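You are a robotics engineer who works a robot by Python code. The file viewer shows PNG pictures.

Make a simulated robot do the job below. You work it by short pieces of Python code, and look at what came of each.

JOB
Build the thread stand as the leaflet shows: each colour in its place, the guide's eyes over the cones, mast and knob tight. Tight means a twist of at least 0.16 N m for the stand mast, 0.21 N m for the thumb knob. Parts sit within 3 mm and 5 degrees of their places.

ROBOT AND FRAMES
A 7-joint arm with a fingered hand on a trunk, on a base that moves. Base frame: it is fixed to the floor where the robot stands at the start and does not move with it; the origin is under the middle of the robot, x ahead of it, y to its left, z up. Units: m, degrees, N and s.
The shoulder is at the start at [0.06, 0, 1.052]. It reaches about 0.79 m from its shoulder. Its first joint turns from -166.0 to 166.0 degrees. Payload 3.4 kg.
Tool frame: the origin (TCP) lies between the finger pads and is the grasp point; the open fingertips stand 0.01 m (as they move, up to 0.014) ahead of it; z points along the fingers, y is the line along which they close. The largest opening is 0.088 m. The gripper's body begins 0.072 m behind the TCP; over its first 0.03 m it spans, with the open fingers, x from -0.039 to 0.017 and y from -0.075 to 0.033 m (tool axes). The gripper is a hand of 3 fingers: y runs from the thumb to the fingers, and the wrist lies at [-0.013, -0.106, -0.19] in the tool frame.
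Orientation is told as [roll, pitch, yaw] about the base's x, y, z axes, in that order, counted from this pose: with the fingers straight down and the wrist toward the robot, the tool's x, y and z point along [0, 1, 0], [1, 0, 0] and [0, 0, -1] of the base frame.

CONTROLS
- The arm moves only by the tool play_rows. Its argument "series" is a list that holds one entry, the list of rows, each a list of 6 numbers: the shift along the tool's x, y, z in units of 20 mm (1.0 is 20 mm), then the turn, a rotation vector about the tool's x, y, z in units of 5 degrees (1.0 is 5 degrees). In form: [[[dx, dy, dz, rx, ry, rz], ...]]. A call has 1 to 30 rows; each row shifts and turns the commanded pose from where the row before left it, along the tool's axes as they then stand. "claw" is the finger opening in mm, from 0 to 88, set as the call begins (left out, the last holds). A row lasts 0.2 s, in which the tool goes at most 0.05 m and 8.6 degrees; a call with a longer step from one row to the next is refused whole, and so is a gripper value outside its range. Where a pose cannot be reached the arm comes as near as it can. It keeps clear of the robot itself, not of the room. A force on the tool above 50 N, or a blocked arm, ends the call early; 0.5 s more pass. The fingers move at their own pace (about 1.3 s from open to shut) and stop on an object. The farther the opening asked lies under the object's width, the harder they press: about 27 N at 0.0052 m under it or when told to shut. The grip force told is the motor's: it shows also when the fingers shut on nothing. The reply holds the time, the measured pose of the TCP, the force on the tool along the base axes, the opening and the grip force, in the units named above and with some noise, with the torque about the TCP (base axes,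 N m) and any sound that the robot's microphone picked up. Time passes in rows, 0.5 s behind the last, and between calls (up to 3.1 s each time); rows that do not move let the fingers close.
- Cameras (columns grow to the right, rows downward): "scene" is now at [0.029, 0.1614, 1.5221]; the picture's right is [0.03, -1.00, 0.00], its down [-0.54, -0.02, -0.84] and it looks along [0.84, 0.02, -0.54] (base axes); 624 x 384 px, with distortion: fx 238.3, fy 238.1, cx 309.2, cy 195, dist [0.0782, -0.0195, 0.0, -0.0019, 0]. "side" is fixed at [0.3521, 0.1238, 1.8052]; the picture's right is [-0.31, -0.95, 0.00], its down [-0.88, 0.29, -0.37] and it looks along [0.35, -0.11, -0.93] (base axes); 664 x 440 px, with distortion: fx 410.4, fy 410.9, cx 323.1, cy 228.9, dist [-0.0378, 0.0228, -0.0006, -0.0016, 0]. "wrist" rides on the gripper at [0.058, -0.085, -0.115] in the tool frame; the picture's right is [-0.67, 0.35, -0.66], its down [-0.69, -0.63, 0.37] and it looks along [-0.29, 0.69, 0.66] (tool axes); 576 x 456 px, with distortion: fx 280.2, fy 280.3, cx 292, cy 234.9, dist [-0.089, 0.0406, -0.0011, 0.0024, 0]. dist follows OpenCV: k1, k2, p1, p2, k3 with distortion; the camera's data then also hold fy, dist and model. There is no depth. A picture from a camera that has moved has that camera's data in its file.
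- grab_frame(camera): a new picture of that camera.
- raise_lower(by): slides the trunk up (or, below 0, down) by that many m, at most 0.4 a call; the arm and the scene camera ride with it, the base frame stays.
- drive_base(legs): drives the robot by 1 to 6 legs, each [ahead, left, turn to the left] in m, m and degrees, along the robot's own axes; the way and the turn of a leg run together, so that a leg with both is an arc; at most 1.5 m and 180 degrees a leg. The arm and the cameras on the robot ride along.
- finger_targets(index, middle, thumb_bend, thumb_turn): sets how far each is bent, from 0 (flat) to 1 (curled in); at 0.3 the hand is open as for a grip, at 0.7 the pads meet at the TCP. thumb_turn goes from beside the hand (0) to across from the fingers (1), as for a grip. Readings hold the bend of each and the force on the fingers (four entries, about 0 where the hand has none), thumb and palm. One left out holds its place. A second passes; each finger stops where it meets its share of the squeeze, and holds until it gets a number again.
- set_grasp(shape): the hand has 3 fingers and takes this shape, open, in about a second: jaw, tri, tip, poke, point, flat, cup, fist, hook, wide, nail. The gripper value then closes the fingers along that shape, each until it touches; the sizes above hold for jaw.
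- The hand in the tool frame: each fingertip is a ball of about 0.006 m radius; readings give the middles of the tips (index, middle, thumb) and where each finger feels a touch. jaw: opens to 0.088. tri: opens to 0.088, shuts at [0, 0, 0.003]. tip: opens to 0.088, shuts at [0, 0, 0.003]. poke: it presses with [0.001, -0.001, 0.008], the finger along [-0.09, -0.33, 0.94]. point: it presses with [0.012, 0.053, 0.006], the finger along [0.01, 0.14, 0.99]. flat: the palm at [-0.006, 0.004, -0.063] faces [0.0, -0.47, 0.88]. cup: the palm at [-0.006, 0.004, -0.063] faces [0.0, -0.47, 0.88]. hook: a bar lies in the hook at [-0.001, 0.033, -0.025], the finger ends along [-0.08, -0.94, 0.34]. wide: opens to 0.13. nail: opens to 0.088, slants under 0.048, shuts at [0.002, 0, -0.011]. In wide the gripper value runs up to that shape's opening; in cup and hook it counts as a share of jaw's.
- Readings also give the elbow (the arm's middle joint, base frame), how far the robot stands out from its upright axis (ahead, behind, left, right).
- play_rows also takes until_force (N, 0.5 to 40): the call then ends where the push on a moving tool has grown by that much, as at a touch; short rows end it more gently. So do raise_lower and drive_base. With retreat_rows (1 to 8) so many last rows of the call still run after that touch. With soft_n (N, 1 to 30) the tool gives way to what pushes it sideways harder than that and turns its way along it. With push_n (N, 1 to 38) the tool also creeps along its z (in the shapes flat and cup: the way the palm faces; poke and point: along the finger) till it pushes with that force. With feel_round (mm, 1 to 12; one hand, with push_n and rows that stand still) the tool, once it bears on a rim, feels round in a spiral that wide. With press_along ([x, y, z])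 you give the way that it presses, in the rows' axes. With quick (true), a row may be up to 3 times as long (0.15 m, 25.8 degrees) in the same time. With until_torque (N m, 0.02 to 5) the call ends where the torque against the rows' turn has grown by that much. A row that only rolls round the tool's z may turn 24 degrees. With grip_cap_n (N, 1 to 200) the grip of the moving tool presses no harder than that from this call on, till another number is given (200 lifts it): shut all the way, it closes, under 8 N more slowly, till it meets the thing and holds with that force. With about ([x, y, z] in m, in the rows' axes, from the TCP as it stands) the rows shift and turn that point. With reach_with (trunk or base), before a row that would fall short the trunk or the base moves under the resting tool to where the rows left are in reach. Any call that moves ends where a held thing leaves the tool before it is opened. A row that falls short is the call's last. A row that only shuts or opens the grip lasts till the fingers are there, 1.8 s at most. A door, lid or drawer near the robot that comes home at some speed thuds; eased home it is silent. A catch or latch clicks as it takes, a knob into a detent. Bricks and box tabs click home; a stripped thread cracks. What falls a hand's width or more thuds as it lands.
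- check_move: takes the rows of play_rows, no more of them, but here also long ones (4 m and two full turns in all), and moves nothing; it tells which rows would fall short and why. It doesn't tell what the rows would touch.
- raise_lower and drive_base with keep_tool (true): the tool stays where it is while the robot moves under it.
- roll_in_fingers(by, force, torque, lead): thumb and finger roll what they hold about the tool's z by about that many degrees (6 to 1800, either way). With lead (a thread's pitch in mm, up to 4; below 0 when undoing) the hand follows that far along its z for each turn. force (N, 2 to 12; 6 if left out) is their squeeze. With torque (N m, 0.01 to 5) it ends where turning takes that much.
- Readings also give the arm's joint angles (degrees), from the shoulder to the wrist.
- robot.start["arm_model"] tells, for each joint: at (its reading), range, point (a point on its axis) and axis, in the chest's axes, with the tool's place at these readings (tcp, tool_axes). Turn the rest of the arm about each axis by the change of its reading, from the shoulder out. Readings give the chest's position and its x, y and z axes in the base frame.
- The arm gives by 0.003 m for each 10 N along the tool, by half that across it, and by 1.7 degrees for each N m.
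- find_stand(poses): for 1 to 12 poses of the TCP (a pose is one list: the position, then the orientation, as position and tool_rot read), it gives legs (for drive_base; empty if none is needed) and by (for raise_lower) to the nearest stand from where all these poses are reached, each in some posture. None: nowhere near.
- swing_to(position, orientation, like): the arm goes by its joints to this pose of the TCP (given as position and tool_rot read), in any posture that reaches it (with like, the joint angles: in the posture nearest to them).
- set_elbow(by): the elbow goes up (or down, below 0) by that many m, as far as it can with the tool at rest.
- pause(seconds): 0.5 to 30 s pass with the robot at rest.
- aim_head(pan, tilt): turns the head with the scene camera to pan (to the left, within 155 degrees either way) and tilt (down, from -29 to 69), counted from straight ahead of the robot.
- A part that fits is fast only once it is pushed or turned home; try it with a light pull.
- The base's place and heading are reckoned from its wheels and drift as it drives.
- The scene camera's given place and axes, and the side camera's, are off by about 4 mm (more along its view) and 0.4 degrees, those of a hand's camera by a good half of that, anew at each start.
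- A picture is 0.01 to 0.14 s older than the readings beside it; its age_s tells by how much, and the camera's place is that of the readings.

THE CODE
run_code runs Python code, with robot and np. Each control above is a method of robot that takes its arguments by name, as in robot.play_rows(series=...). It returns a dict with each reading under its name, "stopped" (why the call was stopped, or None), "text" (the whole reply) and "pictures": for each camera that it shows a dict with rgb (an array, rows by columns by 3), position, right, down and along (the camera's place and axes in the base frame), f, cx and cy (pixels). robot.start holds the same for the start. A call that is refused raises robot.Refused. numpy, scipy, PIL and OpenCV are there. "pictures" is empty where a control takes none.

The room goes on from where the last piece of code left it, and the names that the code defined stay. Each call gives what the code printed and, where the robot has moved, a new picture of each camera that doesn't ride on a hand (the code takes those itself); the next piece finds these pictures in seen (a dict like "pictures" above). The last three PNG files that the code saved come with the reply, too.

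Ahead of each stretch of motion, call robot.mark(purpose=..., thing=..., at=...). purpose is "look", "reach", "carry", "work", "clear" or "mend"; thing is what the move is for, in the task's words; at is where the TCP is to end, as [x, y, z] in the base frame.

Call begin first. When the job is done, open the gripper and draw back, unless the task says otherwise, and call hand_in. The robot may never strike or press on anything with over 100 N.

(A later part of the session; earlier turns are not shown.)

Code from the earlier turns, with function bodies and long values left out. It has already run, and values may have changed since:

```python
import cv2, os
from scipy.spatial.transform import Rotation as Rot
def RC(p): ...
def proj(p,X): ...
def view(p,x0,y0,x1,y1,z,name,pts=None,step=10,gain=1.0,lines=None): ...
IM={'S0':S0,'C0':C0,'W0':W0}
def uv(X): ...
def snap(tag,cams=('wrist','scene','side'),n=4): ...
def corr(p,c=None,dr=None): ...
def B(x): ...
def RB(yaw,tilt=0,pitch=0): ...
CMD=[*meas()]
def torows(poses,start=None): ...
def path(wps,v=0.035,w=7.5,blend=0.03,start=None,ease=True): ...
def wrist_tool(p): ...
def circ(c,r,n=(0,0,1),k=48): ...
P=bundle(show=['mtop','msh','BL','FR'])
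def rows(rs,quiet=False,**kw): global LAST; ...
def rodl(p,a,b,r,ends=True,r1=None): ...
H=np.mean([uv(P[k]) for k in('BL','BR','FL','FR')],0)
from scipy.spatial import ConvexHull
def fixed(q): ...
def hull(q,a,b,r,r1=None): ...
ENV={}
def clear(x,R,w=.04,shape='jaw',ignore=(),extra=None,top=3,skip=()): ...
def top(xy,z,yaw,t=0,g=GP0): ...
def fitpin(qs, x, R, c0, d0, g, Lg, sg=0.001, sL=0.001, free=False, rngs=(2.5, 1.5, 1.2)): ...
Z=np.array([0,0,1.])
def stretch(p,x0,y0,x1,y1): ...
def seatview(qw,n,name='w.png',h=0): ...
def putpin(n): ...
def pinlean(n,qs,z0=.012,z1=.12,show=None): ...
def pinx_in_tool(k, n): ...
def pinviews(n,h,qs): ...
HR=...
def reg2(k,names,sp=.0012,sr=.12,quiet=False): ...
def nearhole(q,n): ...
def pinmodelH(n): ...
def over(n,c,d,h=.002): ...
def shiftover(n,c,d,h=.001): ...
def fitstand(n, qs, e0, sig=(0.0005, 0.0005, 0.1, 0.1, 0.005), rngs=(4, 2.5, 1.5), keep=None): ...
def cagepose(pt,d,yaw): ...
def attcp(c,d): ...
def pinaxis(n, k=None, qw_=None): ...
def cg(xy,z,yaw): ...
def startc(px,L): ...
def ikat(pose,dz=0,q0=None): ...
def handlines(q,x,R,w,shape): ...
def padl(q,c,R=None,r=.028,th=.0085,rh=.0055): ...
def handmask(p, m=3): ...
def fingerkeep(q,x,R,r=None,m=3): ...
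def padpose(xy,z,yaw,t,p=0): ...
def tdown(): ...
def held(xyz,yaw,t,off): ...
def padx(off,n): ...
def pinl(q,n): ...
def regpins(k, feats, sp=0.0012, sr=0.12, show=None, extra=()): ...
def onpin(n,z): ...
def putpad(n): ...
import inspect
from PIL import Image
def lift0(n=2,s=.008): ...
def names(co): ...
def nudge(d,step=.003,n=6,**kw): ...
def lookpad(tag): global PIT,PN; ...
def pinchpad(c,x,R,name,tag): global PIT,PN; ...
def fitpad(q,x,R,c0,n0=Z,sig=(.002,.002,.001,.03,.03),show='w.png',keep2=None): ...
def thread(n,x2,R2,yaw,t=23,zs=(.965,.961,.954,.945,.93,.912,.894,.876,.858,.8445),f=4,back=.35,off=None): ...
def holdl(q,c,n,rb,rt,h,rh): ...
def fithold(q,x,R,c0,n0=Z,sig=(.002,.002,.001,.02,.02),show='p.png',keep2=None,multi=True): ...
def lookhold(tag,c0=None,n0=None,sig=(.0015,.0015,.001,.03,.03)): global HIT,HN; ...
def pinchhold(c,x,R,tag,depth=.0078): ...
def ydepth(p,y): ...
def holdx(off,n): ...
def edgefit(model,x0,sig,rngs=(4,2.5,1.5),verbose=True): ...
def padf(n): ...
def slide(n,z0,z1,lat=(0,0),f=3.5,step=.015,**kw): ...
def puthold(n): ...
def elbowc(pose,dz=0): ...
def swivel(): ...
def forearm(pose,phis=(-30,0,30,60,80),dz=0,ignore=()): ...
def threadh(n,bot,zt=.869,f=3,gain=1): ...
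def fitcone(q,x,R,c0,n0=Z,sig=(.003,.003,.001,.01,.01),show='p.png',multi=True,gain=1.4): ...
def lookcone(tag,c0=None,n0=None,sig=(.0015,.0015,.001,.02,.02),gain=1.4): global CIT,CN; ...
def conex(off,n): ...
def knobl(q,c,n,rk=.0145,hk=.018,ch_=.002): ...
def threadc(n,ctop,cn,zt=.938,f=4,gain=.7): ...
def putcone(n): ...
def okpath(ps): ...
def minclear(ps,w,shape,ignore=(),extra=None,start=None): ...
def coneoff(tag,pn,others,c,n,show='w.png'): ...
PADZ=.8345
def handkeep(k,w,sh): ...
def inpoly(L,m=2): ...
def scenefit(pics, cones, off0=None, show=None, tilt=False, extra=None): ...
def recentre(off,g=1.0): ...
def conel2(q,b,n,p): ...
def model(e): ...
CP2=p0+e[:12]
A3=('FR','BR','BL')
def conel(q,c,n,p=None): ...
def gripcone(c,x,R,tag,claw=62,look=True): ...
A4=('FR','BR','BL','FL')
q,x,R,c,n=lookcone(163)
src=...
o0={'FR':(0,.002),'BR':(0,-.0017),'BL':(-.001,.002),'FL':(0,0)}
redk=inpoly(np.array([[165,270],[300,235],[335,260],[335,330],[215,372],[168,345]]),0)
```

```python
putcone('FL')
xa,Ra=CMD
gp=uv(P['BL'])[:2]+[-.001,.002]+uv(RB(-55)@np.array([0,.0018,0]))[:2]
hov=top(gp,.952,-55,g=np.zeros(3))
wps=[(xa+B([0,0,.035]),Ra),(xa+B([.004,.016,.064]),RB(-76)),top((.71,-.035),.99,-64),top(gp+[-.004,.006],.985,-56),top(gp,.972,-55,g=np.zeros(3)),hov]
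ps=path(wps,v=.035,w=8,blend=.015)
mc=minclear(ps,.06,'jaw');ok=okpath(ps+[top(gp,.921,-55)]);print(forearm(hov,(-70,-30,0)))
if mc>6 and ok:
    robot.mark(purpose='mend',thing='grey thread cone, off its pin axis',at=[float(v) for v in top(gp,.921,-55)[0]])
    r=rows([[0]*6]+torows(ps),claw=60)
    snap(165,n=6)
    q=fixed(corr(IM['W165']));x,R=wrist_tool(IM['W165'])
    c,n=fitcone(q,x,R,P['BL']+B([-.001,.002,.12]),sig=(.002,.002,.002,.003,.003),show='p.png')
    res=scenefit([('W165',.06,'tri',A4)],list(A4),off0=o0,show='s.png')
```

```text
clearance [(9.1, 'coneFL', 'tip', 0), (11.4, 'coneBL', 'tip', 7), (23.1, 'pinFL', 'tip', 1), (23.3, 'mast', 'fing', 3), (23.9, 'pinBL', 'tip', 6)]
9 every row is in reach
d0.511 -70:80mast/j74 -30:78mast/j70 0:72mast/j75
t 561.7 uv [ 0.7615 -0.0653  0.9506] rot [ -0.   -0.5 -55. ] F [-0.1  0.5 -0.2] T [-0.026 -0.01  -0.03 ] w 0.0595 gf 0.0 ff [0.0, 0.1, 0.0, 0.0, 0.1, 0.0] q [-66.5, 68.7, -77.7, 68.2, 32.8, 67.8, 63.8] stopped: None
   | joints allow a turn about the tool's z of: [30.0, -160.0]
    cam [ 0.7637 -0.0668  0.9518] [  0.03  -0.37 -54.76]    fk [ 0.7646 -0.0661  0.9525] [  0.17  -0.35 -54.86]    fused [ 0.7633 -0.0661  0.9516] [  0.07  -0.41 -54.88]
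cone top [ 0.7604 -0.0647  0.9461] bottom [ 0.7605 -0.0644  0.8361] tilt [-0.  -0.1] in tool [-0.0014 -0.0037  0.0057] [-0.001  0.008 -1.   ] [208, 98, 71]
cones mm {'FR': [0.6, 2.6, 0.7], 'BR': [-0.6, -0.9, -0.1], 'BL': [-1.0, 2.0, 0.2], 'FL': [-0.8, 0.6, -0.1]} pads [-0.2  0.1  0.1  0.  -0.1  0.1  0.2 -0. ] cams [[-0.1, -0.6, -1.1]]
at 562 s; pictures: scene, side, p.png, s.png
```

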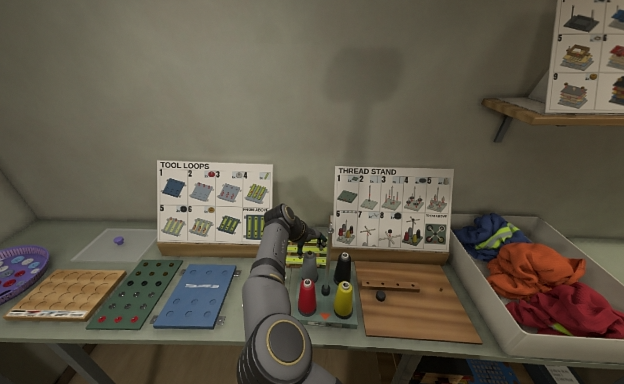

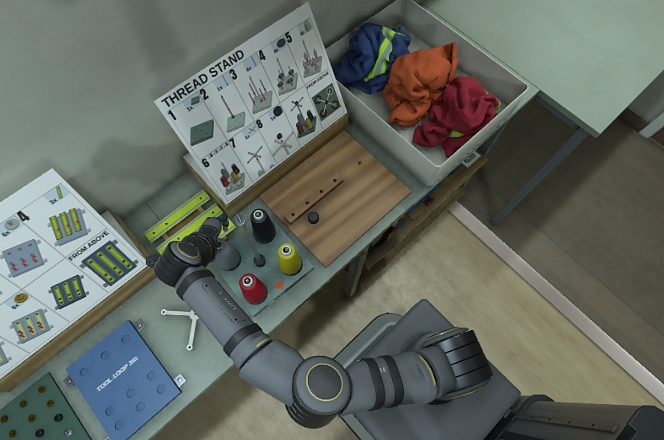

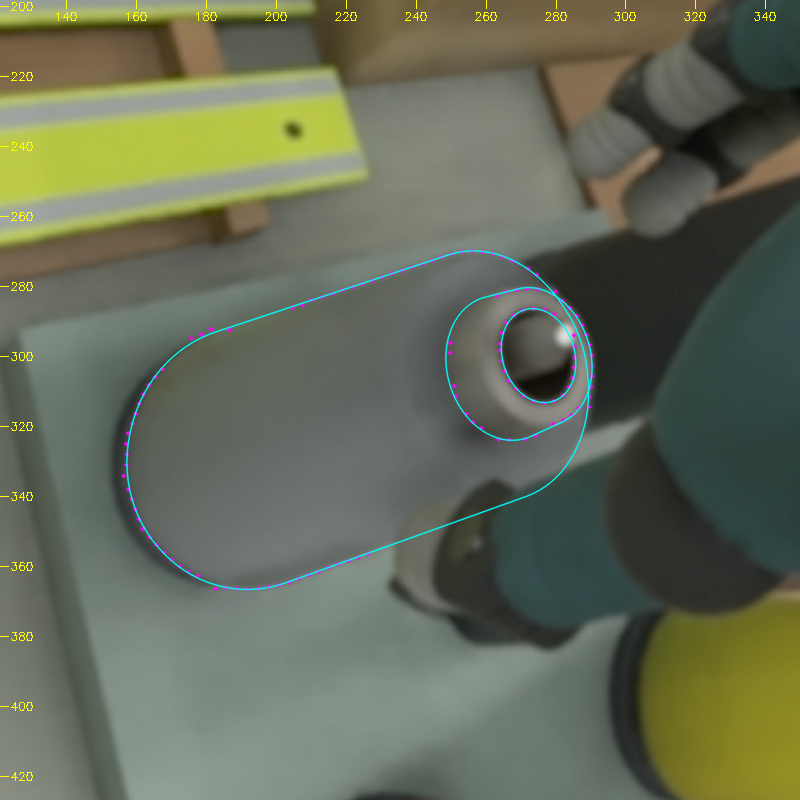

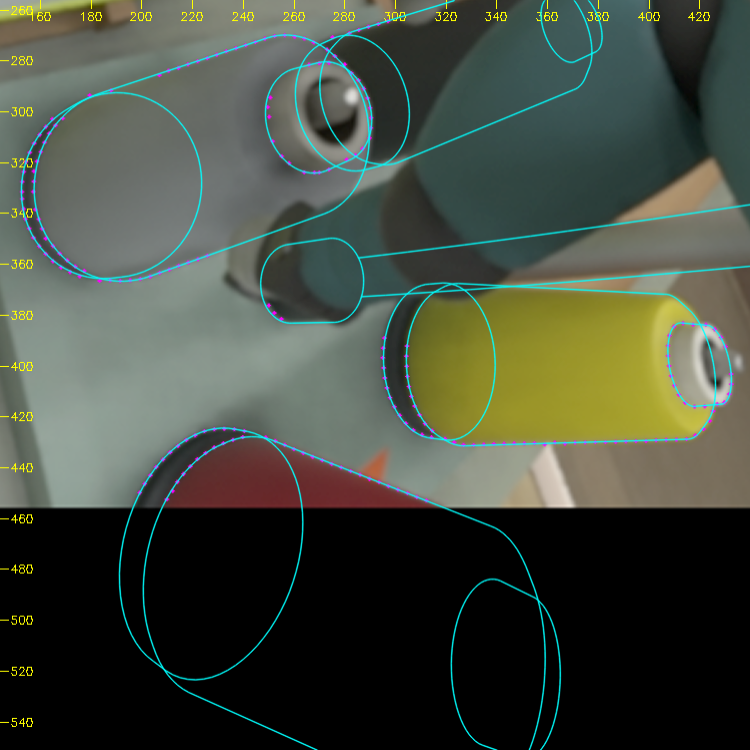

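```python
q,x,R,c,n=gripcone(c,x,R,166,claw=60)
res=scenefit([('W166',.036,'tri',A4)],list(A4),off0=o0)
off=res['BL'][:2]+[0,.0003]-np.array([-.0003,-.0003]);print(off)
assert np.linalg.norm(off)<.0045
r=recentre(off,g=.9)
snap(167,('wrist',),n=6)
res=scenefit([('W167',.036,'tri',A4)],list(A4),off0=dict(o0,BL=(0,0)),show='s.png')
```

```text
corr [-0.0022  0.0007 -0.0293]
t 564.4 uv [ 0.7584 -0.0652  0.9206] rot [  0.2  -0.3 -55. ] F [-0.9  0.2  0.9] T [ 0.032 -0.026  0.02 ] w 0.0358 gf 8.3 ff [4.0, 3.5, 0.0, 0.0, 6.8, 0.0] q [-67.9, 70.8, -75.8, 71.4, 33.6, 64.2, 65.2] stopped: None
   | mean force: [0.07, -0.19, 0.18]
   | touch: [[0.0055, 0.0201, 0.0035], [-0.0059, 0.0189, 0.0037], [0.001, -0.0223, 0.0033]]
   | joints allow a turn about the tool's z of: [30.0, -170.0]
    cam [ 0.7593 -0.0656  0.9218] [  0.09  -0.34 -54.8 ]    fk [ 0.7599 -0.0651  0.9213] [  0.13  -0.34 -54.93]    fused [ 0.7592 -0.0653  0.9212] [  0.14  -0.33 -54.92]
[[0.0073, 0.0247, 0.0033], [-0.0074, 0.0235, 0.0031], [0.0, -0.0269, 0.0033]]
cone top [ 0.7608 -0.0643  0.9462] bottom [ 0.7603 -0.0645  0.8362] tilt [0.2 0.1] in tool [ 0.0019 -0.0001 -0.0244] [ 0.006  0.007 -1.   ] [190, 34, 24]
cones mm {'FR': [0.6, 2.7, 0.9], 'BR': [-0.0, -1.7, 0.0], 'BL': [-0.9, 2.2, 0.4], 'FL': [-0.9, 0.4, -0.1]} pads [-0.2  0.1  0.  -0.  -0.1  0.   0.2 -0. ] cams [[-0.3, -0.8, -0.9]]
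[-0.0006  0.0028]
t 565.4 uv [ 0.7602 -0.0665  0.9206] rot [  0.1  -0.3 -55. ] F [-0.  -0.1  0.4] T [0.017 0.014 0.02 ] w 0.0352 gf 8.4 ff [4.1, 3.5, 0.0, 0.0, 7.1, 0.0] q [-67.4, 70.7, -75.7, 71.3, 33.6, 64.1, 64.9] stopped: None
   | touch: [[0.0061, 0.0196, 0.0039], [-0.0055, 0.0181, 0.0036], [0.0011, -0.0216, 0.0029]]
   | joints allow a turn about the tool's z of: [30.0, -170.0]
    cam [ 0.7626 -0.0681  0.9217] [  0.17  -0.37 -54.85]    fk [ 0.7617 -0.0682  0.9215] [  0.08  -0.26 -55.02]    fused [ 0.7615 -0.0676  0.9213] [  0.12  -0.31 -54.96]
    aim [ 0.7597 -0.0678  0.9204]
cones mm {'FR': [0.8, 3.0, 1.1], 'BR': [-0.0, -1.7, 0.0], 'BL': [0.6, -0.9, -0.3], 'FL': [-0.8, 0.6, -0.1]} pads [-0.1  0.1  0.   0.  -0.1  0.1  0.2  0.1] cams [[-1.4, -1.0, -0.2]]
at 565 s; pictures: scene, side, p.png, s.png
```

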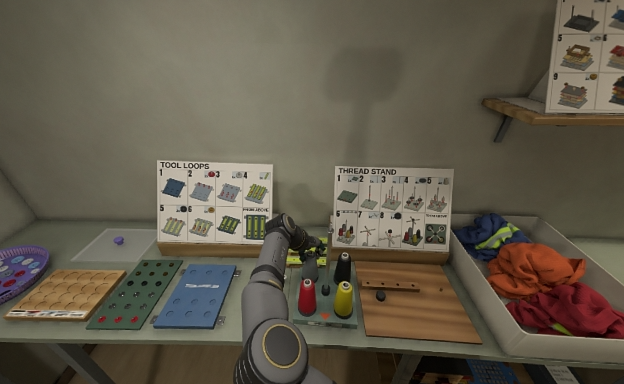

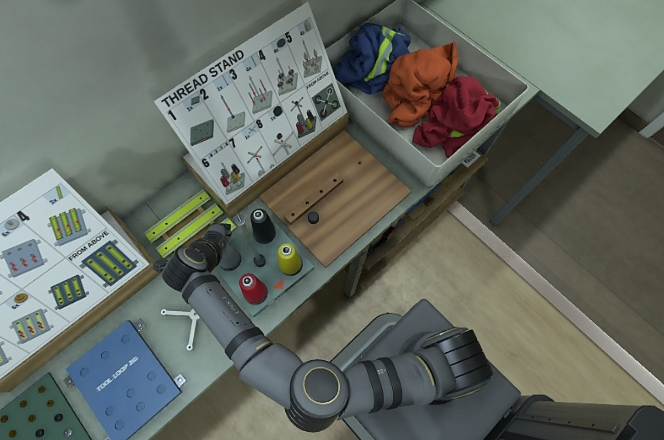

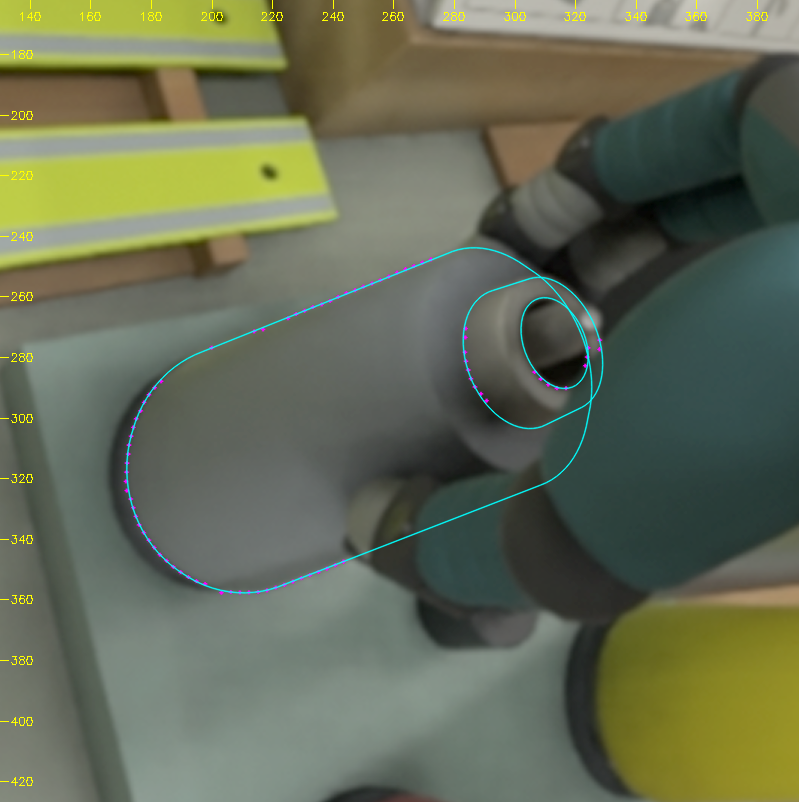

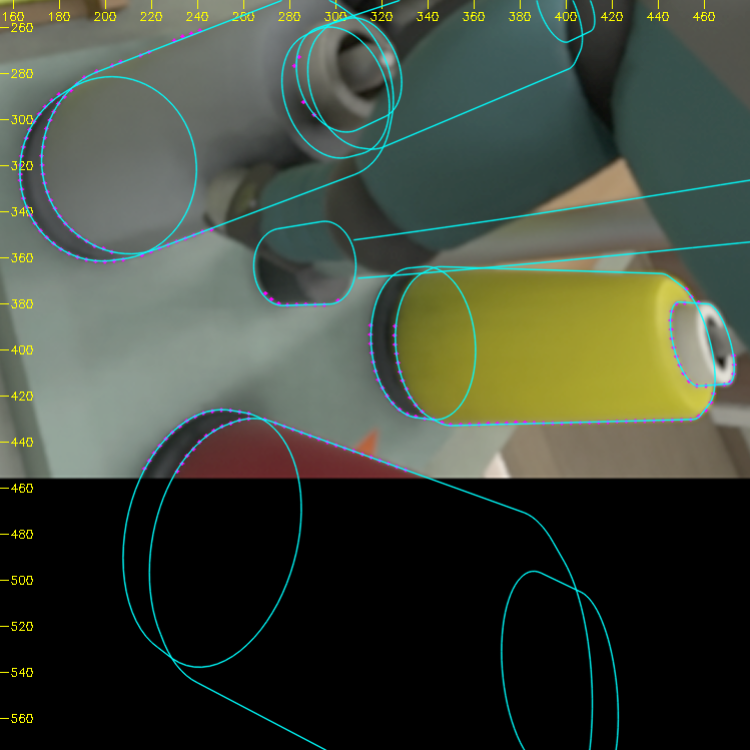

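```python
snap(168,('scene','side'),n=16)
q0_=fixed(corr(IM['C168']))
def sides(q,b):
    return rodl(q,b+Z*.015,b+Z*.09,CP2[2]-(CP2[2]-CP2[3])*(.015-CP2[1])/(CP2[4]-CP2[1]),ends=False,r1=CP2[2]-(CP2[2]-CP2[3])*(.09-CP2[1])/(CP2[4]-CP2[1]))
def model(e):
    M=[]
    for i,n_ in enumerate(('FL','FR','BR')):
        b=np.r_[P[n_][:2],PADZ]+B([0,e[i],0])
        for s_,L in zip((1,-1),sides(q0_,b)):
            L=L+np.array([s_*e[3+i],0])
            M.append((q0_,L,(lambda u:u[1]<279) if n_=='BR' else None,1))
    m0=B([H[0],H[1]+e[6],.825])
    M+=[(q0_,L+np.array([s_*e[7],0]),None,1) for s_,L in zip((1,-1),rodl(q0_,m0+Z*.005,m0+Z*.022,.0135,ends=False))]
    return M
e,E=edgefit(model,np.zeros(8),np.array([.005]*3+[1.]*3+[.005,1.]),rngs=(2.5,1.5,1.2))
print('v offsets FL FR BR, foot',(e[[0,1,2,6]]*1e3).round(1),e[[3,4,5,7]])
view(q0_,285,235,365,330,9,'p.png',step=10,gain=1.4,lines=[m[1] for m in model(e)],pts=np.vstack(E)[::2]);
```

```text
edgefit [ 0.0008  0.0028 -0.0013  0.0769  0.0923  0.0965 -0.0003 -0.0011] [(16, 0.11), (16, 0.09), (16, 0.04), (16, 0.24), (15, 0.08), (16, 0.02), (3, 0.13), (3, 0.03)]
v offsets FL FR BR, foot [ 0.8  2.8 -1.3 -0.3] [ 0.0769  0.0923  0.0965 -0.0011]
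at 565 s; pictures: p.png
```

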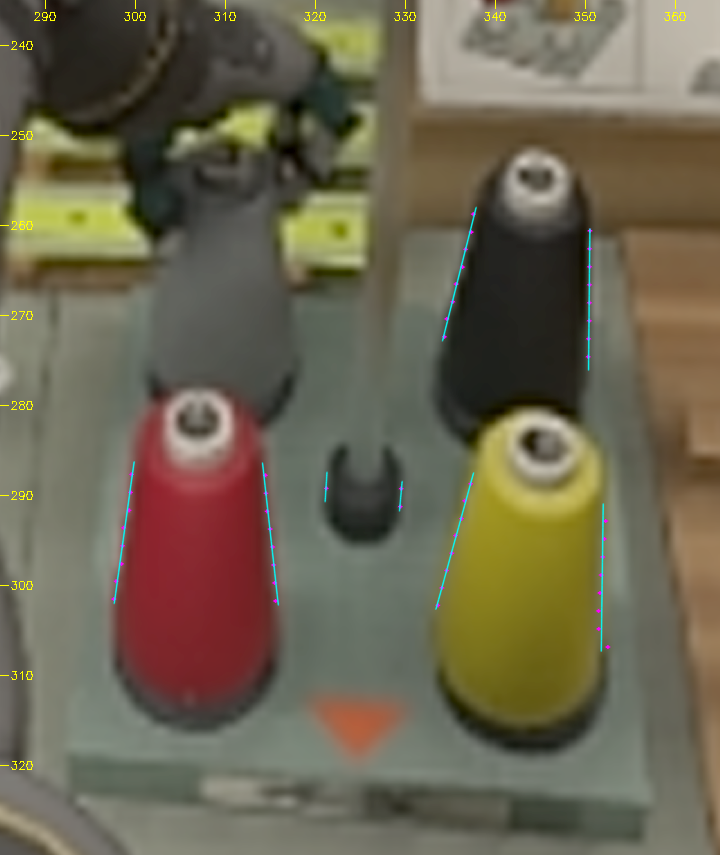

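```python
xa,Ra=CMD
gp=uv(P['FR'])[:2]+[0,.0025]
hov=top(gp,.952,-55,g=np.zeros(3))
wps=[(xa+B([0,0,.035]),Ra),(xa+B([-.012,.02,.064]),RB(-55)),top((.665,-.025),.992,-55),top((.612,-.085),.992,-55),top((.625,-.16),.99,-55),top(gp,.975,-55,g=np.zeros(3)),hov]
ps=path(wps,v=.04,w=8,blend=.02)
mc=minclear(ps,.06,'jaw');ok=okpath(ps+[top(gp,.921,-55)]);print(forearm(hov,(-70,-30,0)),'|',forearm(top(gp,.921,-55),(-80,-70,-30,0)))
if mc>6 and ok:
    robot.mark(purpose='mend',thing='yellow thread cone, off its pin axis',at=[float(v) for v in top(gp,.921,-55)[0]])
    r=rows([[0]*6]+torows(ps),claw=60)
    snap(169,n=6)
    q=fixed(corr(IM['W169']));x,R=wrist_tool(IM['W169'])
    c,n=fitcone(q,x,R,P['FR']+B([0,.002,.12]),sig=(.002,.002,.002,.003,.003),show='p.png')
    o0=dict(o0,BL=(.0005,-.0008),FL=(-.0008,.0005))
    res=scenefit([('W169',.06,'tri',A4)],list(A4),off0=o0,show='s.png')
```

```text
clearance [(8.0, 'coneBL', 'tip', 1), (10.0, 'coneFR', 'tip', 10), (17.9, 'pinBL', 'tip', 2), (21.3, 'pinFR', 'tip', 9), (32.0, 'mast', 'fing', 3)]
12 every row is in reach
d0.365 -70:78mast/j58 -30:78mast/j50 0:78mast/j59 | d0.360 -80:73collar/j59 -70:73collar/j54 -30:73collar/j46 0:73collar/j55
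t 569.2 uv [ 0.646  -0.1711  0.9533] rot [  0.    0.2 -54.8] F [-0.  -0.5  1.3] T [-0.01   0.026  0.   ] w 0.0618 gf 0.0 ff [0.0, 0.1, 0.0, 0.0, 0.1, 0.1] q [-92.5, 53.5, -89.1, 115.5, 27.3, 47.7, 51.9] stopped: None
   | joints allow a turn about the tool's z of: [130.0, -270.0]
    cam [ 0.6457 -0.1706  0.9522] [ -0.05   0.2  -54.78]    fk [ 0.6473 -0.1711  0.9539] [ -0.07   0.3  -54.95]    fused [ 0.6463 -0.1709  0.9531] [ -0.04   0.23 -54.85]
cone top [ 0.647  -0.1697  0.9436] bottom [ 0.6471 -0.1694  0.8336] tilt [-0.1 -0.1] in tool [ 0.0015 -0.      0.0086] [-0.003 -0.002 -1.   ] [240, 121, 73]
cones mm {'FR': [0.7, 2.6, -0.4], 'BR': [0.7, -1.7, -0.6], 'BL': [0.7, -0.3, 0.1], 'FL': [-0.3, 1.4, 1.7]} pads [-0.3 -0.2  0.3  0.4  0.  -0.   0.3  0.4] cams [[0.9, -0.9, 0.8]]
at 569 s; pictures: scene, side, p.png, s.png
```

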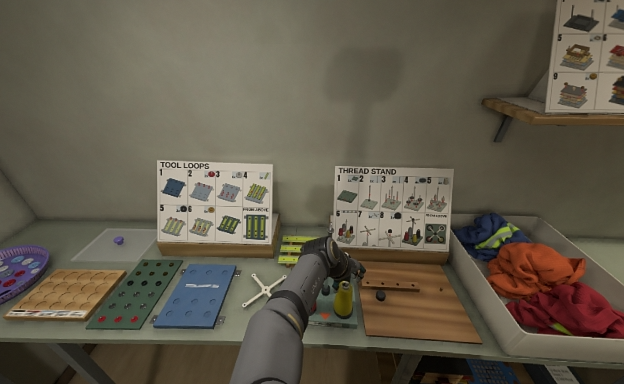

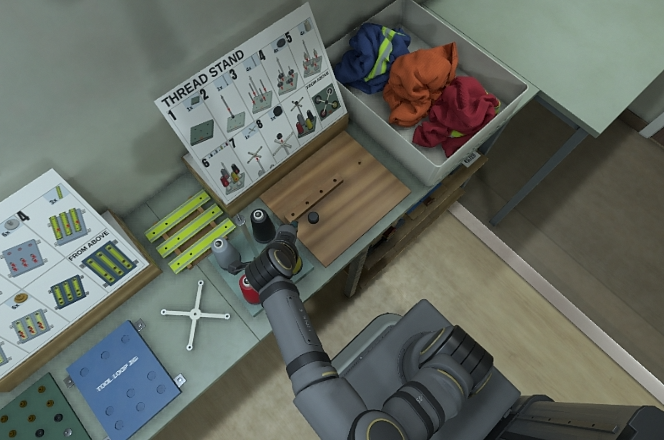

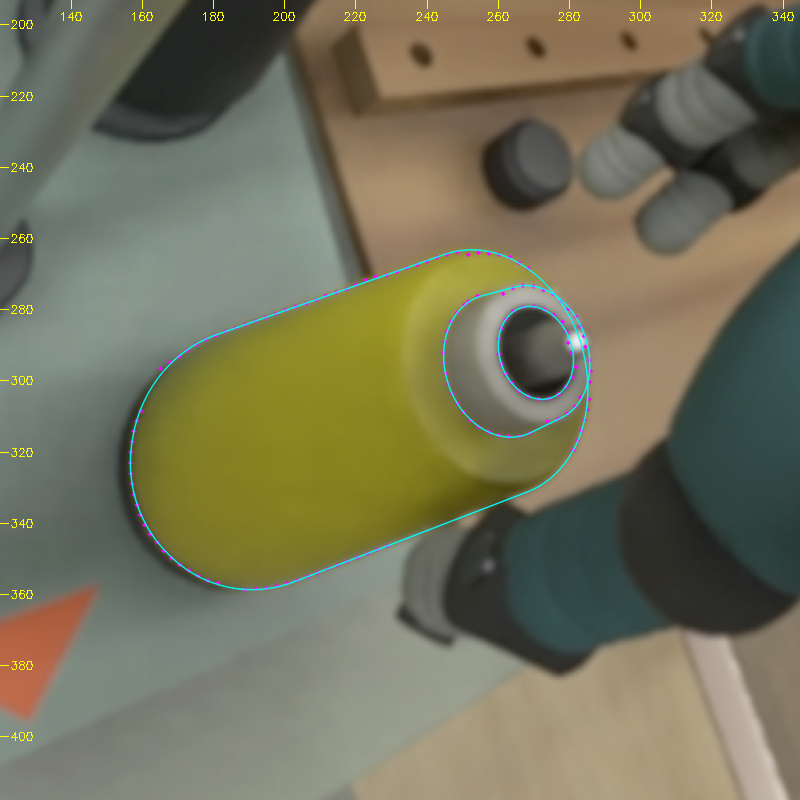

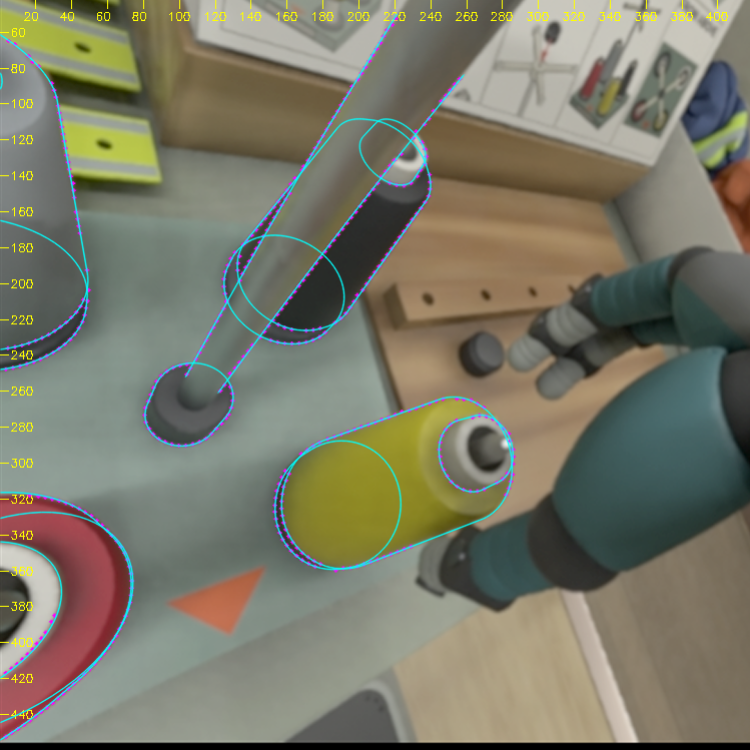

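```python
q,x,R,c,n=gripcone(c,x,R,170,claw=60)
res=scenefit([('W170',.036,'tri',A4)],list(A4),off0=dict(o0,FR=(.0005,.0026)))
off=res['FR'][:2]-np.array([.0005,0]);print(off)
assert np.linalg.norm(off)<.0045
r=recentre(off,g=.8)
snap(171,('wrist',),n=6)
res=scenefit([('W171',.036,'tri',A4)],list(A4),off0=dict(o0,FR=(.0005,0)),show='s.png')
```

```text
corr [ 0.0023 -0.0005 -0.0321]
t 572.0 uv [ 0.6473 -0.1706  0.9215] rot [  0.1   0.1 -54.9] F [ 0.2 -0.1 -0.1] T [-0.026 -0.01  -0.01 ] w 0.0348 gf 8.6 ff [4.3, 4.5, 0.0, 0.0, 8.1, 0.1] q [-90.0, 55.2, -83.9, 116.9, 29.7, 43.3, 53.0] stopped: None
   | mean force: [0.17, -0.33, 0.04]
   | touch: [[0.0058, 0.0177, 0.0042], [-0.0055, 0.0173, 0.0029], [-0.0016, -0.024, 0.003]]
   | joints allow a turn about the tool's z of: [130.0, -50.0]
    cam [ 0.6479 -0.1721  0.9213] [  0.02   0.18 -54.79]    fk [ 0.6491 -0.1718  0.9216] [  0.04   0.28 -55.07]    fused [ 0.6481 -0.1715  0.9215] [  0.05   0.19 -54.93]
[[0.0074, 0.021, 0.0029], [-0.007, 0.0203, 0.0031], [0.0002, -0.029, 0.002]]
cone top [ 0.6457 -0.1707  0.9452] bottom [ 0.6471 -0.1706  0.8352] tilt [-0.7 -0.1] in tool [-0.001  -0.0025 -0.0239] [-0.01  -0.009 -1.   ] [218, 40, 11]
cones mm {'FR': [-0.2, 2.6, 0.3], 'BR': [0.8, -2.0, -0.0], 'BL': [0.9, -0.5, -0.0], 'FL': [-0.5, 0.9, 0.1]} pads [-0.4 -0.3  0.3  0.2  0.   0.   0.2  0.2] cams [[0.7, 0.6, 0.2]]
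[-0.0007  0.0026]
t 572.9 uv [ 0.6499 -0.1722  0.9195] rot [  0.1   0.1 -54.9] F [-0.4 -0.2  1.3] T [ 0.041 -0.007  0.   ] w 0.0351 gf 8.8 ff [4.1, 4.5, 0.0, 0.0, 8.3, 0.0] q [-89.5, 55.1, -83.7, 116.7, 29.7, 43.1, 52.8] stopped: None
   | touch: [[0.0059, 0.0168, 0.0043], [-0.0054, 0.0168, 0.0028], [-0.0011, -0.0238, 0.0024]]
   | joints allow a turn about the tool's z of: [130.0, -50.0]
    cam [ 0.6494 -0.1728  0.9197] [ -0.04   0.3  -54.98]    fk [ 0.6507 -0.1731  0.9216] [  0.08   0.28 -55.04]    fused [ 0.65   -0.1727  0.9203] [  0.05   0.23 -54.98]
    aim [ 0.6487 -0.1736  0.9207]
cones mm {'FR': [-0.1, 1.3, 0.1], 'BR': [0.6, -2.1, 0.1], 'BL': [1.6, -0.7, -1.0], 'FL': [-0.4, 1.1, -0.0]} pads [-0.3 -0.4  0.2  0.1 -0.  -0.   0.2  0.4] cams [[-0.0, 0.2, 1.3]]
at 573 s; pictures: scene, side, p.png, s.png
```

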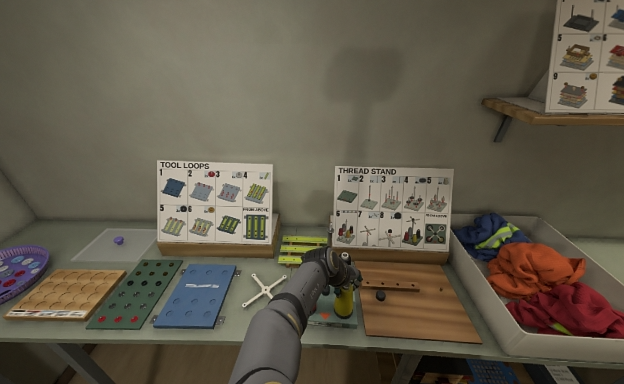

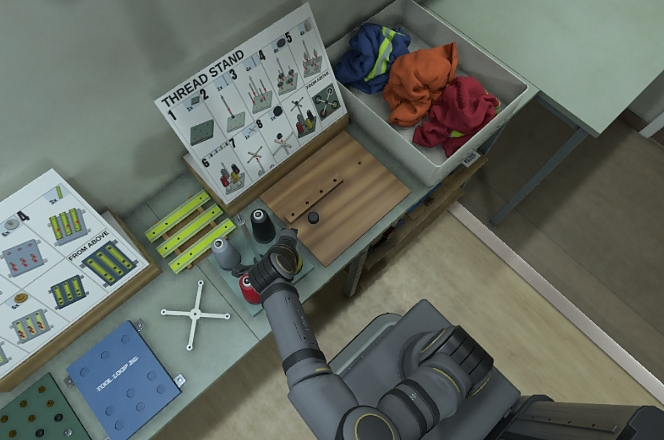

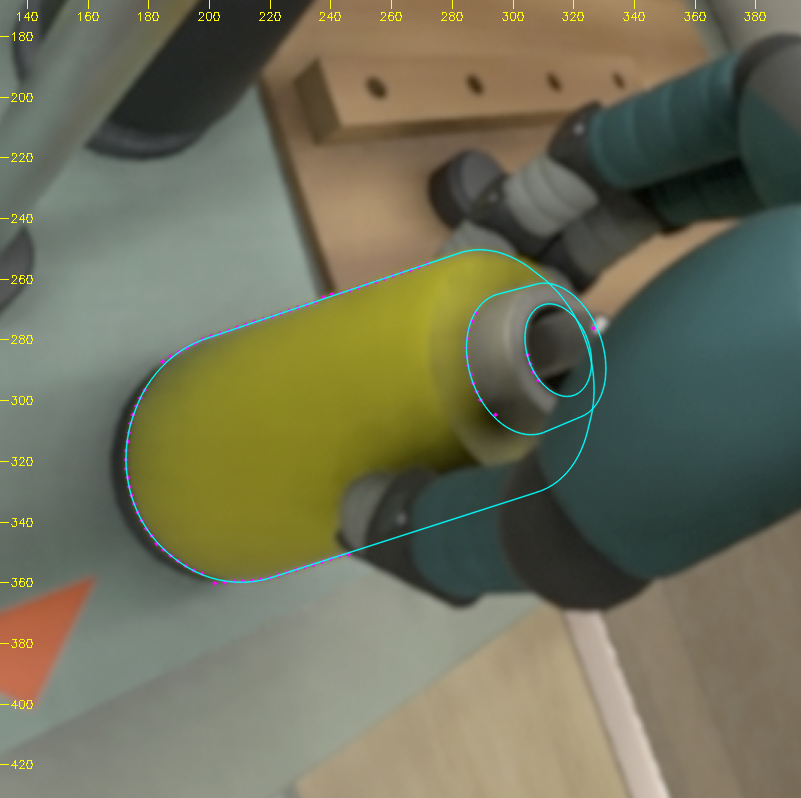

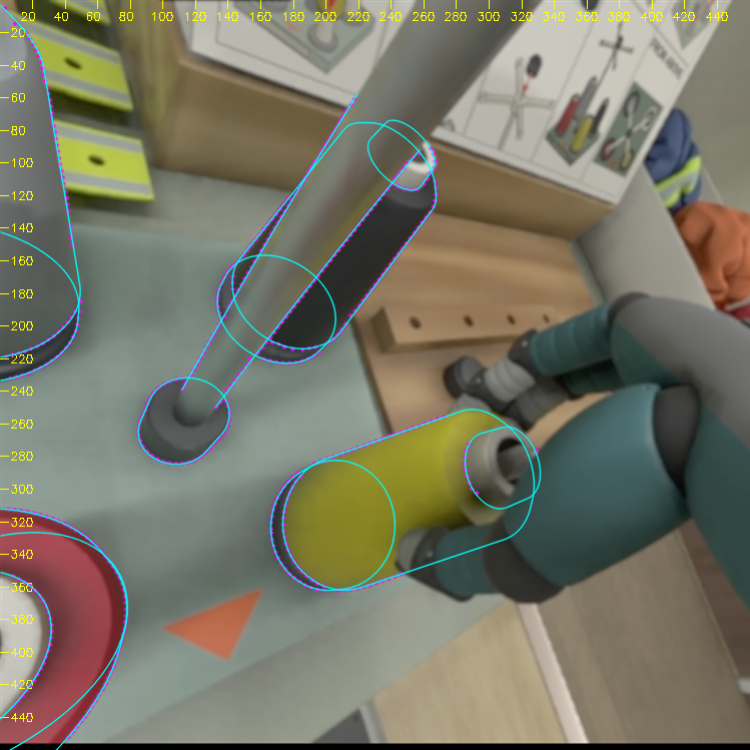

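```python
a=view(IM['W131'],165,0,295,130,5,None,step=50,gain=1.1)
b=view(IM['W147'],0,0,150,130,5,None,step=50,gain=1.2)
c_=view(IM['W126'],40,15,200,110,4.06,None,step=50,gain=1.2)
d_=view(IM['W128'],0,165,175,270,4.29,None,step=50,gain=1.2)
top_=np.hstack([a,b]);bot=np.zeros((450,top_.shape[1],3),np.uint8);bot[:c_.shape[0],:c_.shape[1]]=c_;bot[:450,650:650+d_.shape[1]]=d_[:450,:750]
Image.fromarray(np.vstack([top_,bot])).save('w.png')
a=view(IM['W131'],285,25,435,145,7,'p.png',step=50,gain=1.1)
print({k:uv(P[k]) for k in P if k[0]=='g'},HR)
```

```text
{'g0': array([0.7122, 0.0782, 0.8161]), 'gB': array([0.766 , 0.0226, 0.8156]), 'gF': array([0.6581, 0.1338, 0.8159]), 'gL': array([0.7678, 0.1322, 0.8155]), 'gR': array([0.6564, 0.0244, 0.8156]), 'grey': array([ 0.8063, -0.5162,  0.9179])} {'BL': 0.0045, 'BR': 0.0045, 'FL': 0.0045, 'FR': 0.0045, 'g0': 0.0035, 'gB': 0.003, 'gR': 0.003, 'gF': 0.003, 'gL': 0.003, 'hA': 0.0045, 'hB': 0.0045, 'hC': 0.0045, 'hD': 0.0045}
at 573 s; pictures: w.png, p.png
```

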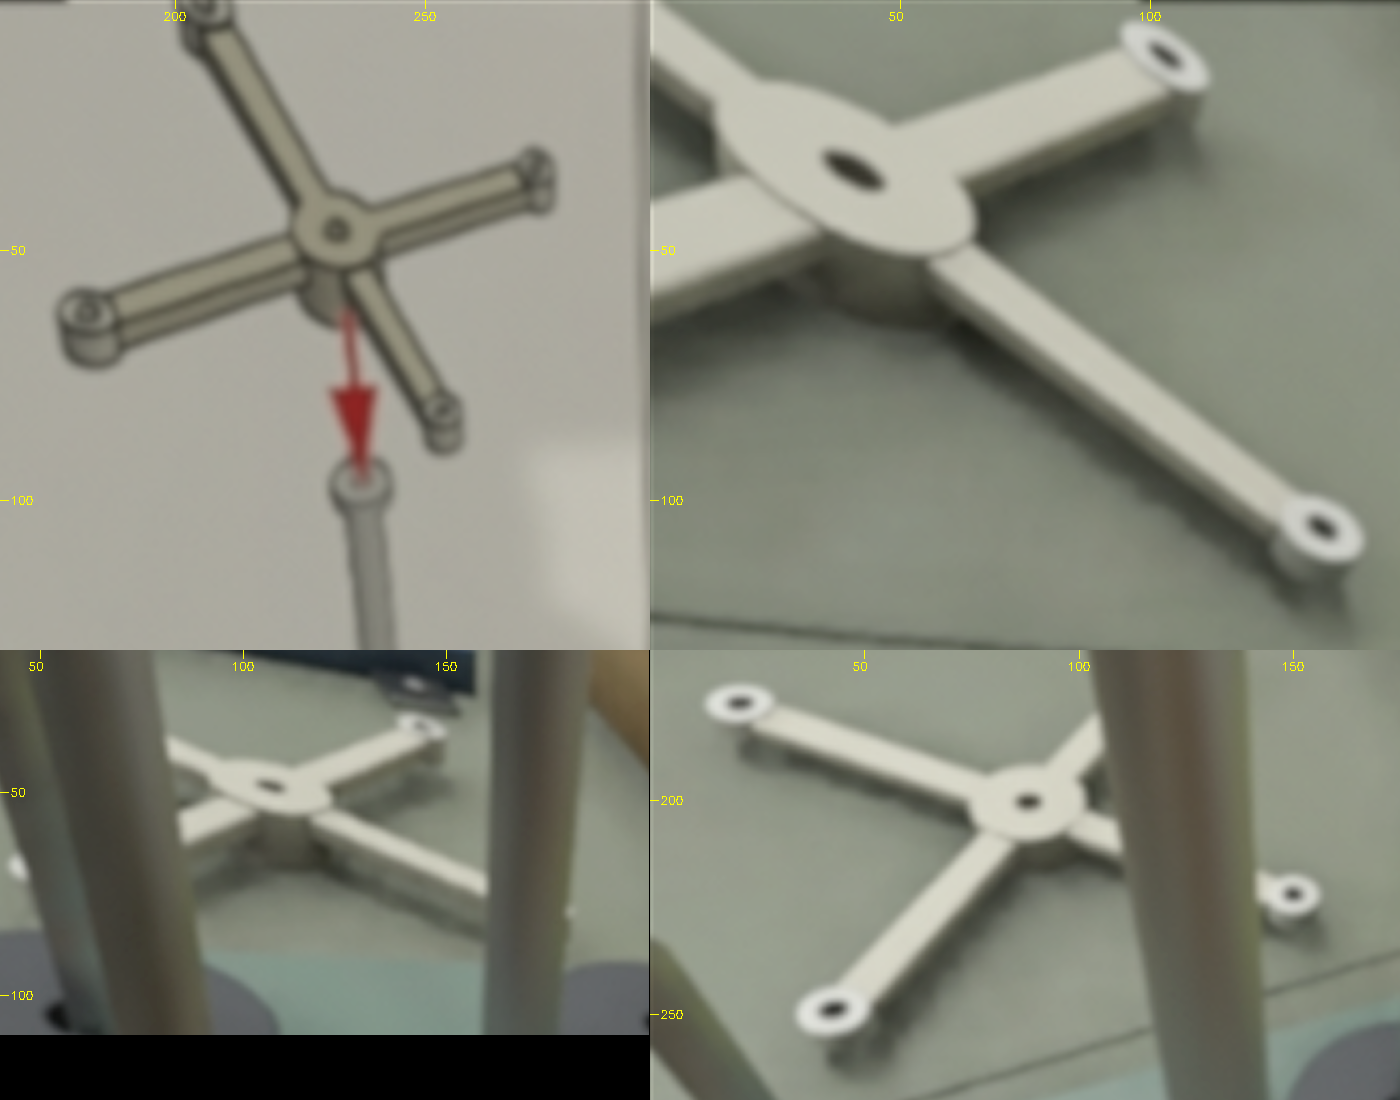

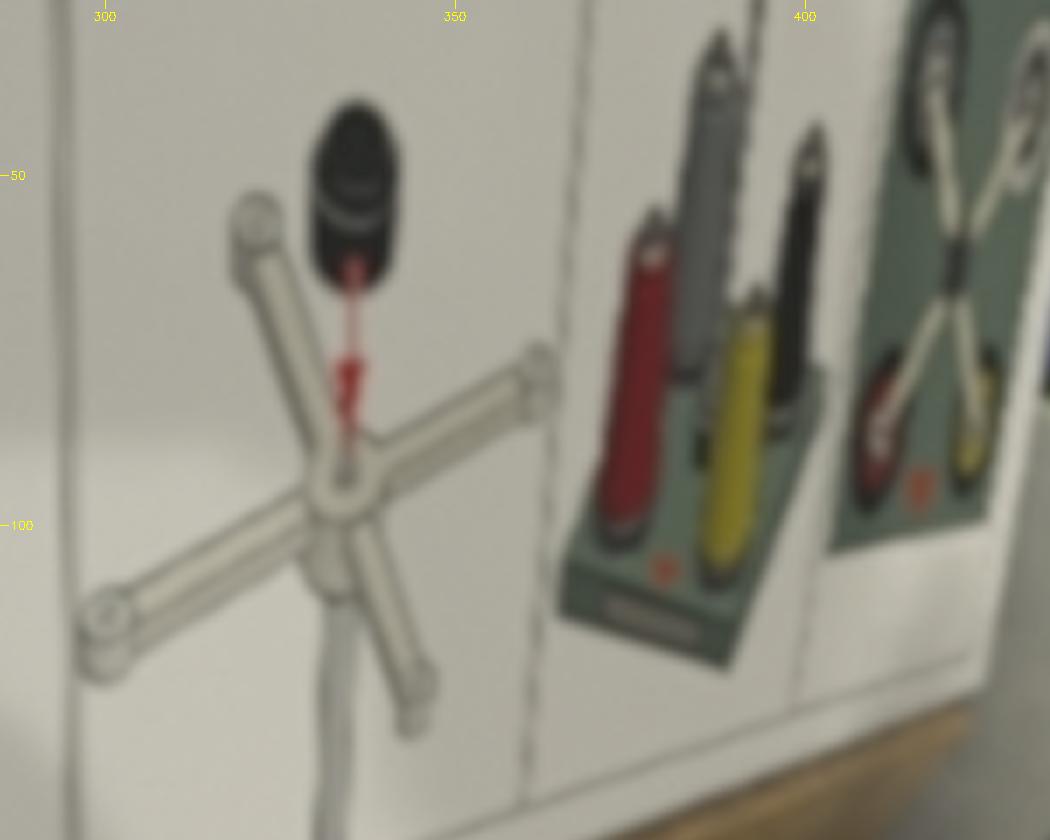

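```python
MF=B([H[0],H[1],.825])
def mkcam(q0,e):
    q=dict(q0);q['position']=q0['position']+B(e[:3]);Rr=RC(q0)@Rot.from_rotvec(B(e[3:])).as_matrix().T;q['right'],q['down'],q['along']=Rr;return q
def topl(q,ct,mp):
    rc,hc,rs,hs,chs=mp;n=ct-MF;n=n/np.linalg.norm(n)
    X=np.vstack([proj(q,circ(ct+n*a,r_,n,48)) for a,r_ in ((0,rs),(hs-chs,rs),(hs,rs-chs))]);H_=X[ConvexHull(X).vertices]
    return [hull(q,ct-n*hc,ct,rc),proj(q,circ(ct,rc-.0002,n)),np.vstack([H_,H_[:1]])]+rodl(q,MF+n*.05,ct-n*.02,.006,ends=False)
mp0=np.array([.010,.004,.003,.026,.001]);ct0=B([H[0],H[1],1.095])
pics=[('W146',['BR','BL']),('W154',['FR','FL']),('W162',['FL'])]
Q0=[fixed(corr(IM[k])) for k,_ in pics];HK=[handkeep(k,.036,'tri') for k,_ in pics]
cone_k=inpoly(np.array([[170,285],[300,235],[335,260],[335,330],[215,368],[170,345]]),0)
def model(e):
    M=[]
    for j,(k,pads) in enumerate(pics):
        q=mkcam(Q0[j],e[8+6*j:14+6*j]);L=topl(q,ct0+B(e[:3]),mp0+e[3:8]);ns=inpoly(L[2],1.5);nc=inpoly(L[0],1.5);nr=inpoly(hull(q,MF,ct0,.0065),1.5);hk=HK[j]
        M+=[(q,L[0],ns,.7),(q,L[1],ns,.4),(q,L[2],None,.5),(q,L[3],hk,.25),(q,L[4],hk,.25),(q,hull(q,MF+Z*.001,MF+Z*.026,.0135),nr,.4)]
        for n_ in pads: M.append((q,hull(q,P[n_]+Z*.0012,P[n_]+Z*.009,.0285),lambda u,nr=nr,hk=hk:nr(u) and hk(u) and cone_k(u),.4))
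    return M
e,E=edgefit(model,np.zeros(8+18),np.r_[[.002]*3,[.001,.001,.0005,.002,.0005],([.001]*3+[np.radians(.08)]*3)*3],rngs=(6,4,2,1.2),verbose=False)
MC=ct0+B(e[:3]);MP=mp0+e[3:8];print('collar top',uv(MC),(MP*1e3).round(2),(e[8:].reshape(3,6)[:,:3]*1e3).round(1))
M=model(e);ims=[]
for j in range(3):
    idx=[i for i,m in enumerate(M) if m[0]['rgb'] is Q0[j]['rgb']];uc=proj(M[idx[0]][0],MC+Z*.01)[0];hh=70 if j<2 else 45
    ims.append(cv2.resize(view(Q0[j],uc[0]-hh,uc[1]-hh,uc[0]+hh,uc[1]+hh,260/hh,None,step=20,gain=1.2,lines=[M[i][1] for i in idx]),(520,520)))
Image.fromarray(np.hstack(ims)).save('w.png')
```

```text
collar top [ 0.7041 -0.1201  1.0948] [ 9.93  3.75  2.84 26.08  1.28] [[-0.2 -0.4 -0.2]
 [-0.3 -0.1 -0.8]
 [-0.3 -1.7 -0.2]]
at 573 s; pictures: w.png
```

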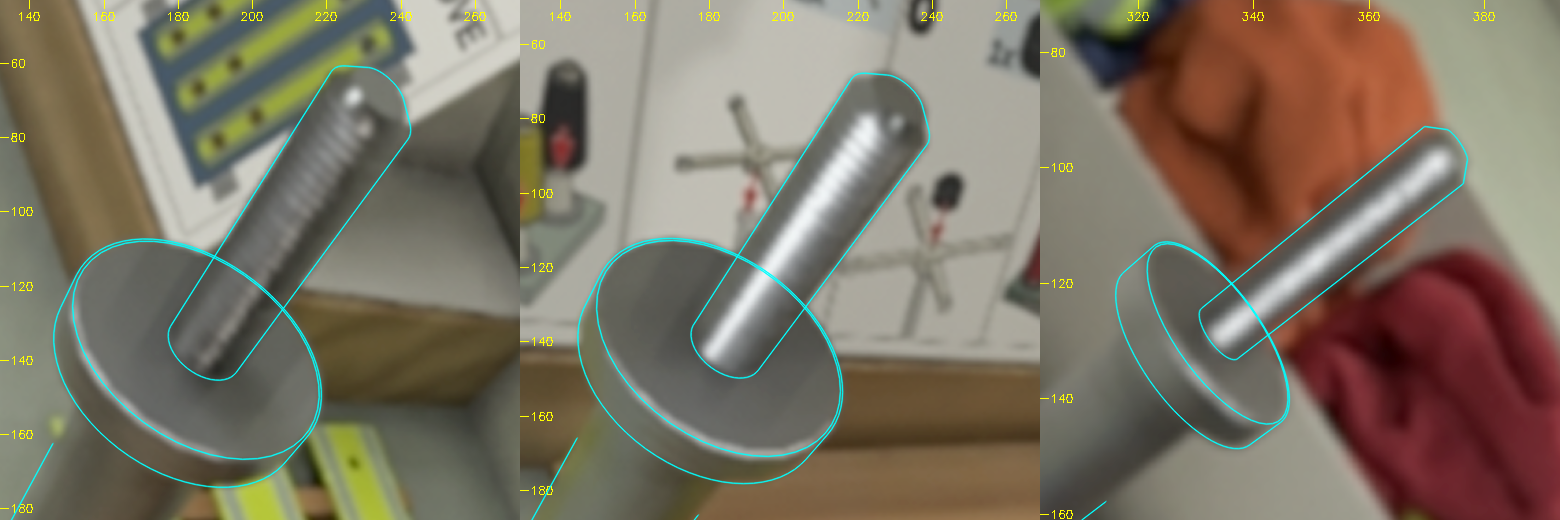

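```python
G0=uv(P['g0'])
ENV['mast']=('fr',uv(MC),.85,1.091,.006,.006);ENV['collar']=('fr',uv(MC),1.091,1.095,.01,.01);ENV['stud']=('fr',uv(MC),1.095,1.121,.003,.003)
for yaw in (-1,-91):
    for tl in (0,10,15,20):
        pp=padpose(G0[:2],.8105,yaw,tl)
        print(yaw,tl,clear(*pp,.044,'tip',top=2,ignore=('guide','table')),forearm(pp,(-80,-60,-30,0,30)))
        pp=padpose(uv(MC)[:2],1.1025,yaw-1,tl)
        print('    place',clear(*pp,.026,'tip',top=2,ignore=('collar',)),forearm(pp,(-60,0,60)))
print(swivel())
```

```text
-1 0 [(61.8, 'strips', 'fing'), (74.7, 'coneFL', 'wrist')] d0.469 -80:84coneFL/j43 -60:84coneFL/j33 -30:84coneFL/j25 0:84coneFL/j32 30:79coneFL/j46
    place [(3.7, 'stud', 'mid'), (10.2, 'mast', 'tip')] d0.434 -60:154stud/j65 0:154stud/j52 60:154stud/j77
-1 10 [(45.7, 'coneFL', 'wrist'), (56.3, 'pinFL', 'wrist')] d0.449 -80:54coneFL/j40 -60:54coneFL/j29 -30:54coneFL/j15 0:54coneFL/j19 30:54coneFL/j35
    place [(5.2, 'stud', 'mid'), (10.2, 'mast', 'tip')] d0.423 -60:154stud/j67 0:154stud/j47 60:154stud/j68
-1 15 [(31.2, 'coneFL', 'wrist'), (41.7, 'pinFL', 'wrist')] d0.440 -80:40coneFL/j41 -60:40coneFL/j29 -30:40coneFL/j12 0:40coneFL/j13 30:40coneFL/j30
    place [(6.4, 'stud', 'mid'), (10.2, 'mast', 'tip')] d0.417 -60:154stud/j69 0:154stud/j45 60:154stud/j64
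-1 20 [(17.0, 'coneFL', 'wrist'), (27.5, 'pinFL', 'wrist')] d0.431 -80:25coneFL/j41 -60:25coneFL/j30 -30:25coneFL/j12 0:25coneFL/j7 30:25coneFL/j25
    place [(7.6, 'stud', 'mid'), (10.2, 'mast', 'tip')] d0.411 -60:155stud/j71 0:155stud/j43 60:155stud/j59
-91 0 [(53.0, 'plate', 'fing'), (76.6, 'coneBL', 'fing')] d0.618 -80:99coneFL/j111 -60:99coneFL/j111 -30:99coneFL/j111 0:99coneFL/j111 30:99coneFL/j111
    place [(3.7, 'stud', 'mid'), (10.2, 'mast', 'tip')] d0.550 -60:142stud/j112 0:141stud/j115 60:120stud/j129
-91 10 [(53.1, 'plate', 'fing'), (78.6, 'coneFL', 'fing')] d0.595 -80:111coneFL/j105 -60:111coneFL/j105 -30:111coneFL/j105 0:111coneFL/j105 30:111coneFL/j105
    place [(5.2, 'stud', 'mid'), (10.2, 'mast', 'tip')] d0.522 -60:153stud/j99 0:152stud/j104 60:132stud/j124
-91 15 [(53.1, 'plate', 'fing'), (77.2, 'padFL', 'fing')] d0.585 -80:117coneFL/j102 -60:117coneFL/j102 -30:117coneFL/j102 0:117coneFL/j102 30:117coneFL/j102
    place [(6.4, 'stud', 'mid'), (10.2, 'mast', 'tip')] d0.508 -60:154stud/j93 0:154stud/j99 60:136stud/j121
-91 20 [(53.0, 'plate', 'fing'), (75.9, 'coneFL', 'fing')] d0.575 -80:122coneFL/j100 -60:122coneFL/j100 -30:122coneFL/j100 0:122coneFL/j100 30:122coneFL/j100
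    place [(7.6, 'stud', 'mid'), (10.2, 'mast', 'tip')] d0.493 -60:155stud/j88 0:155stud/j94 60:140stud/j119
-54.87821950339154
at 573 s; pictures: none, as the robot has not moved
```

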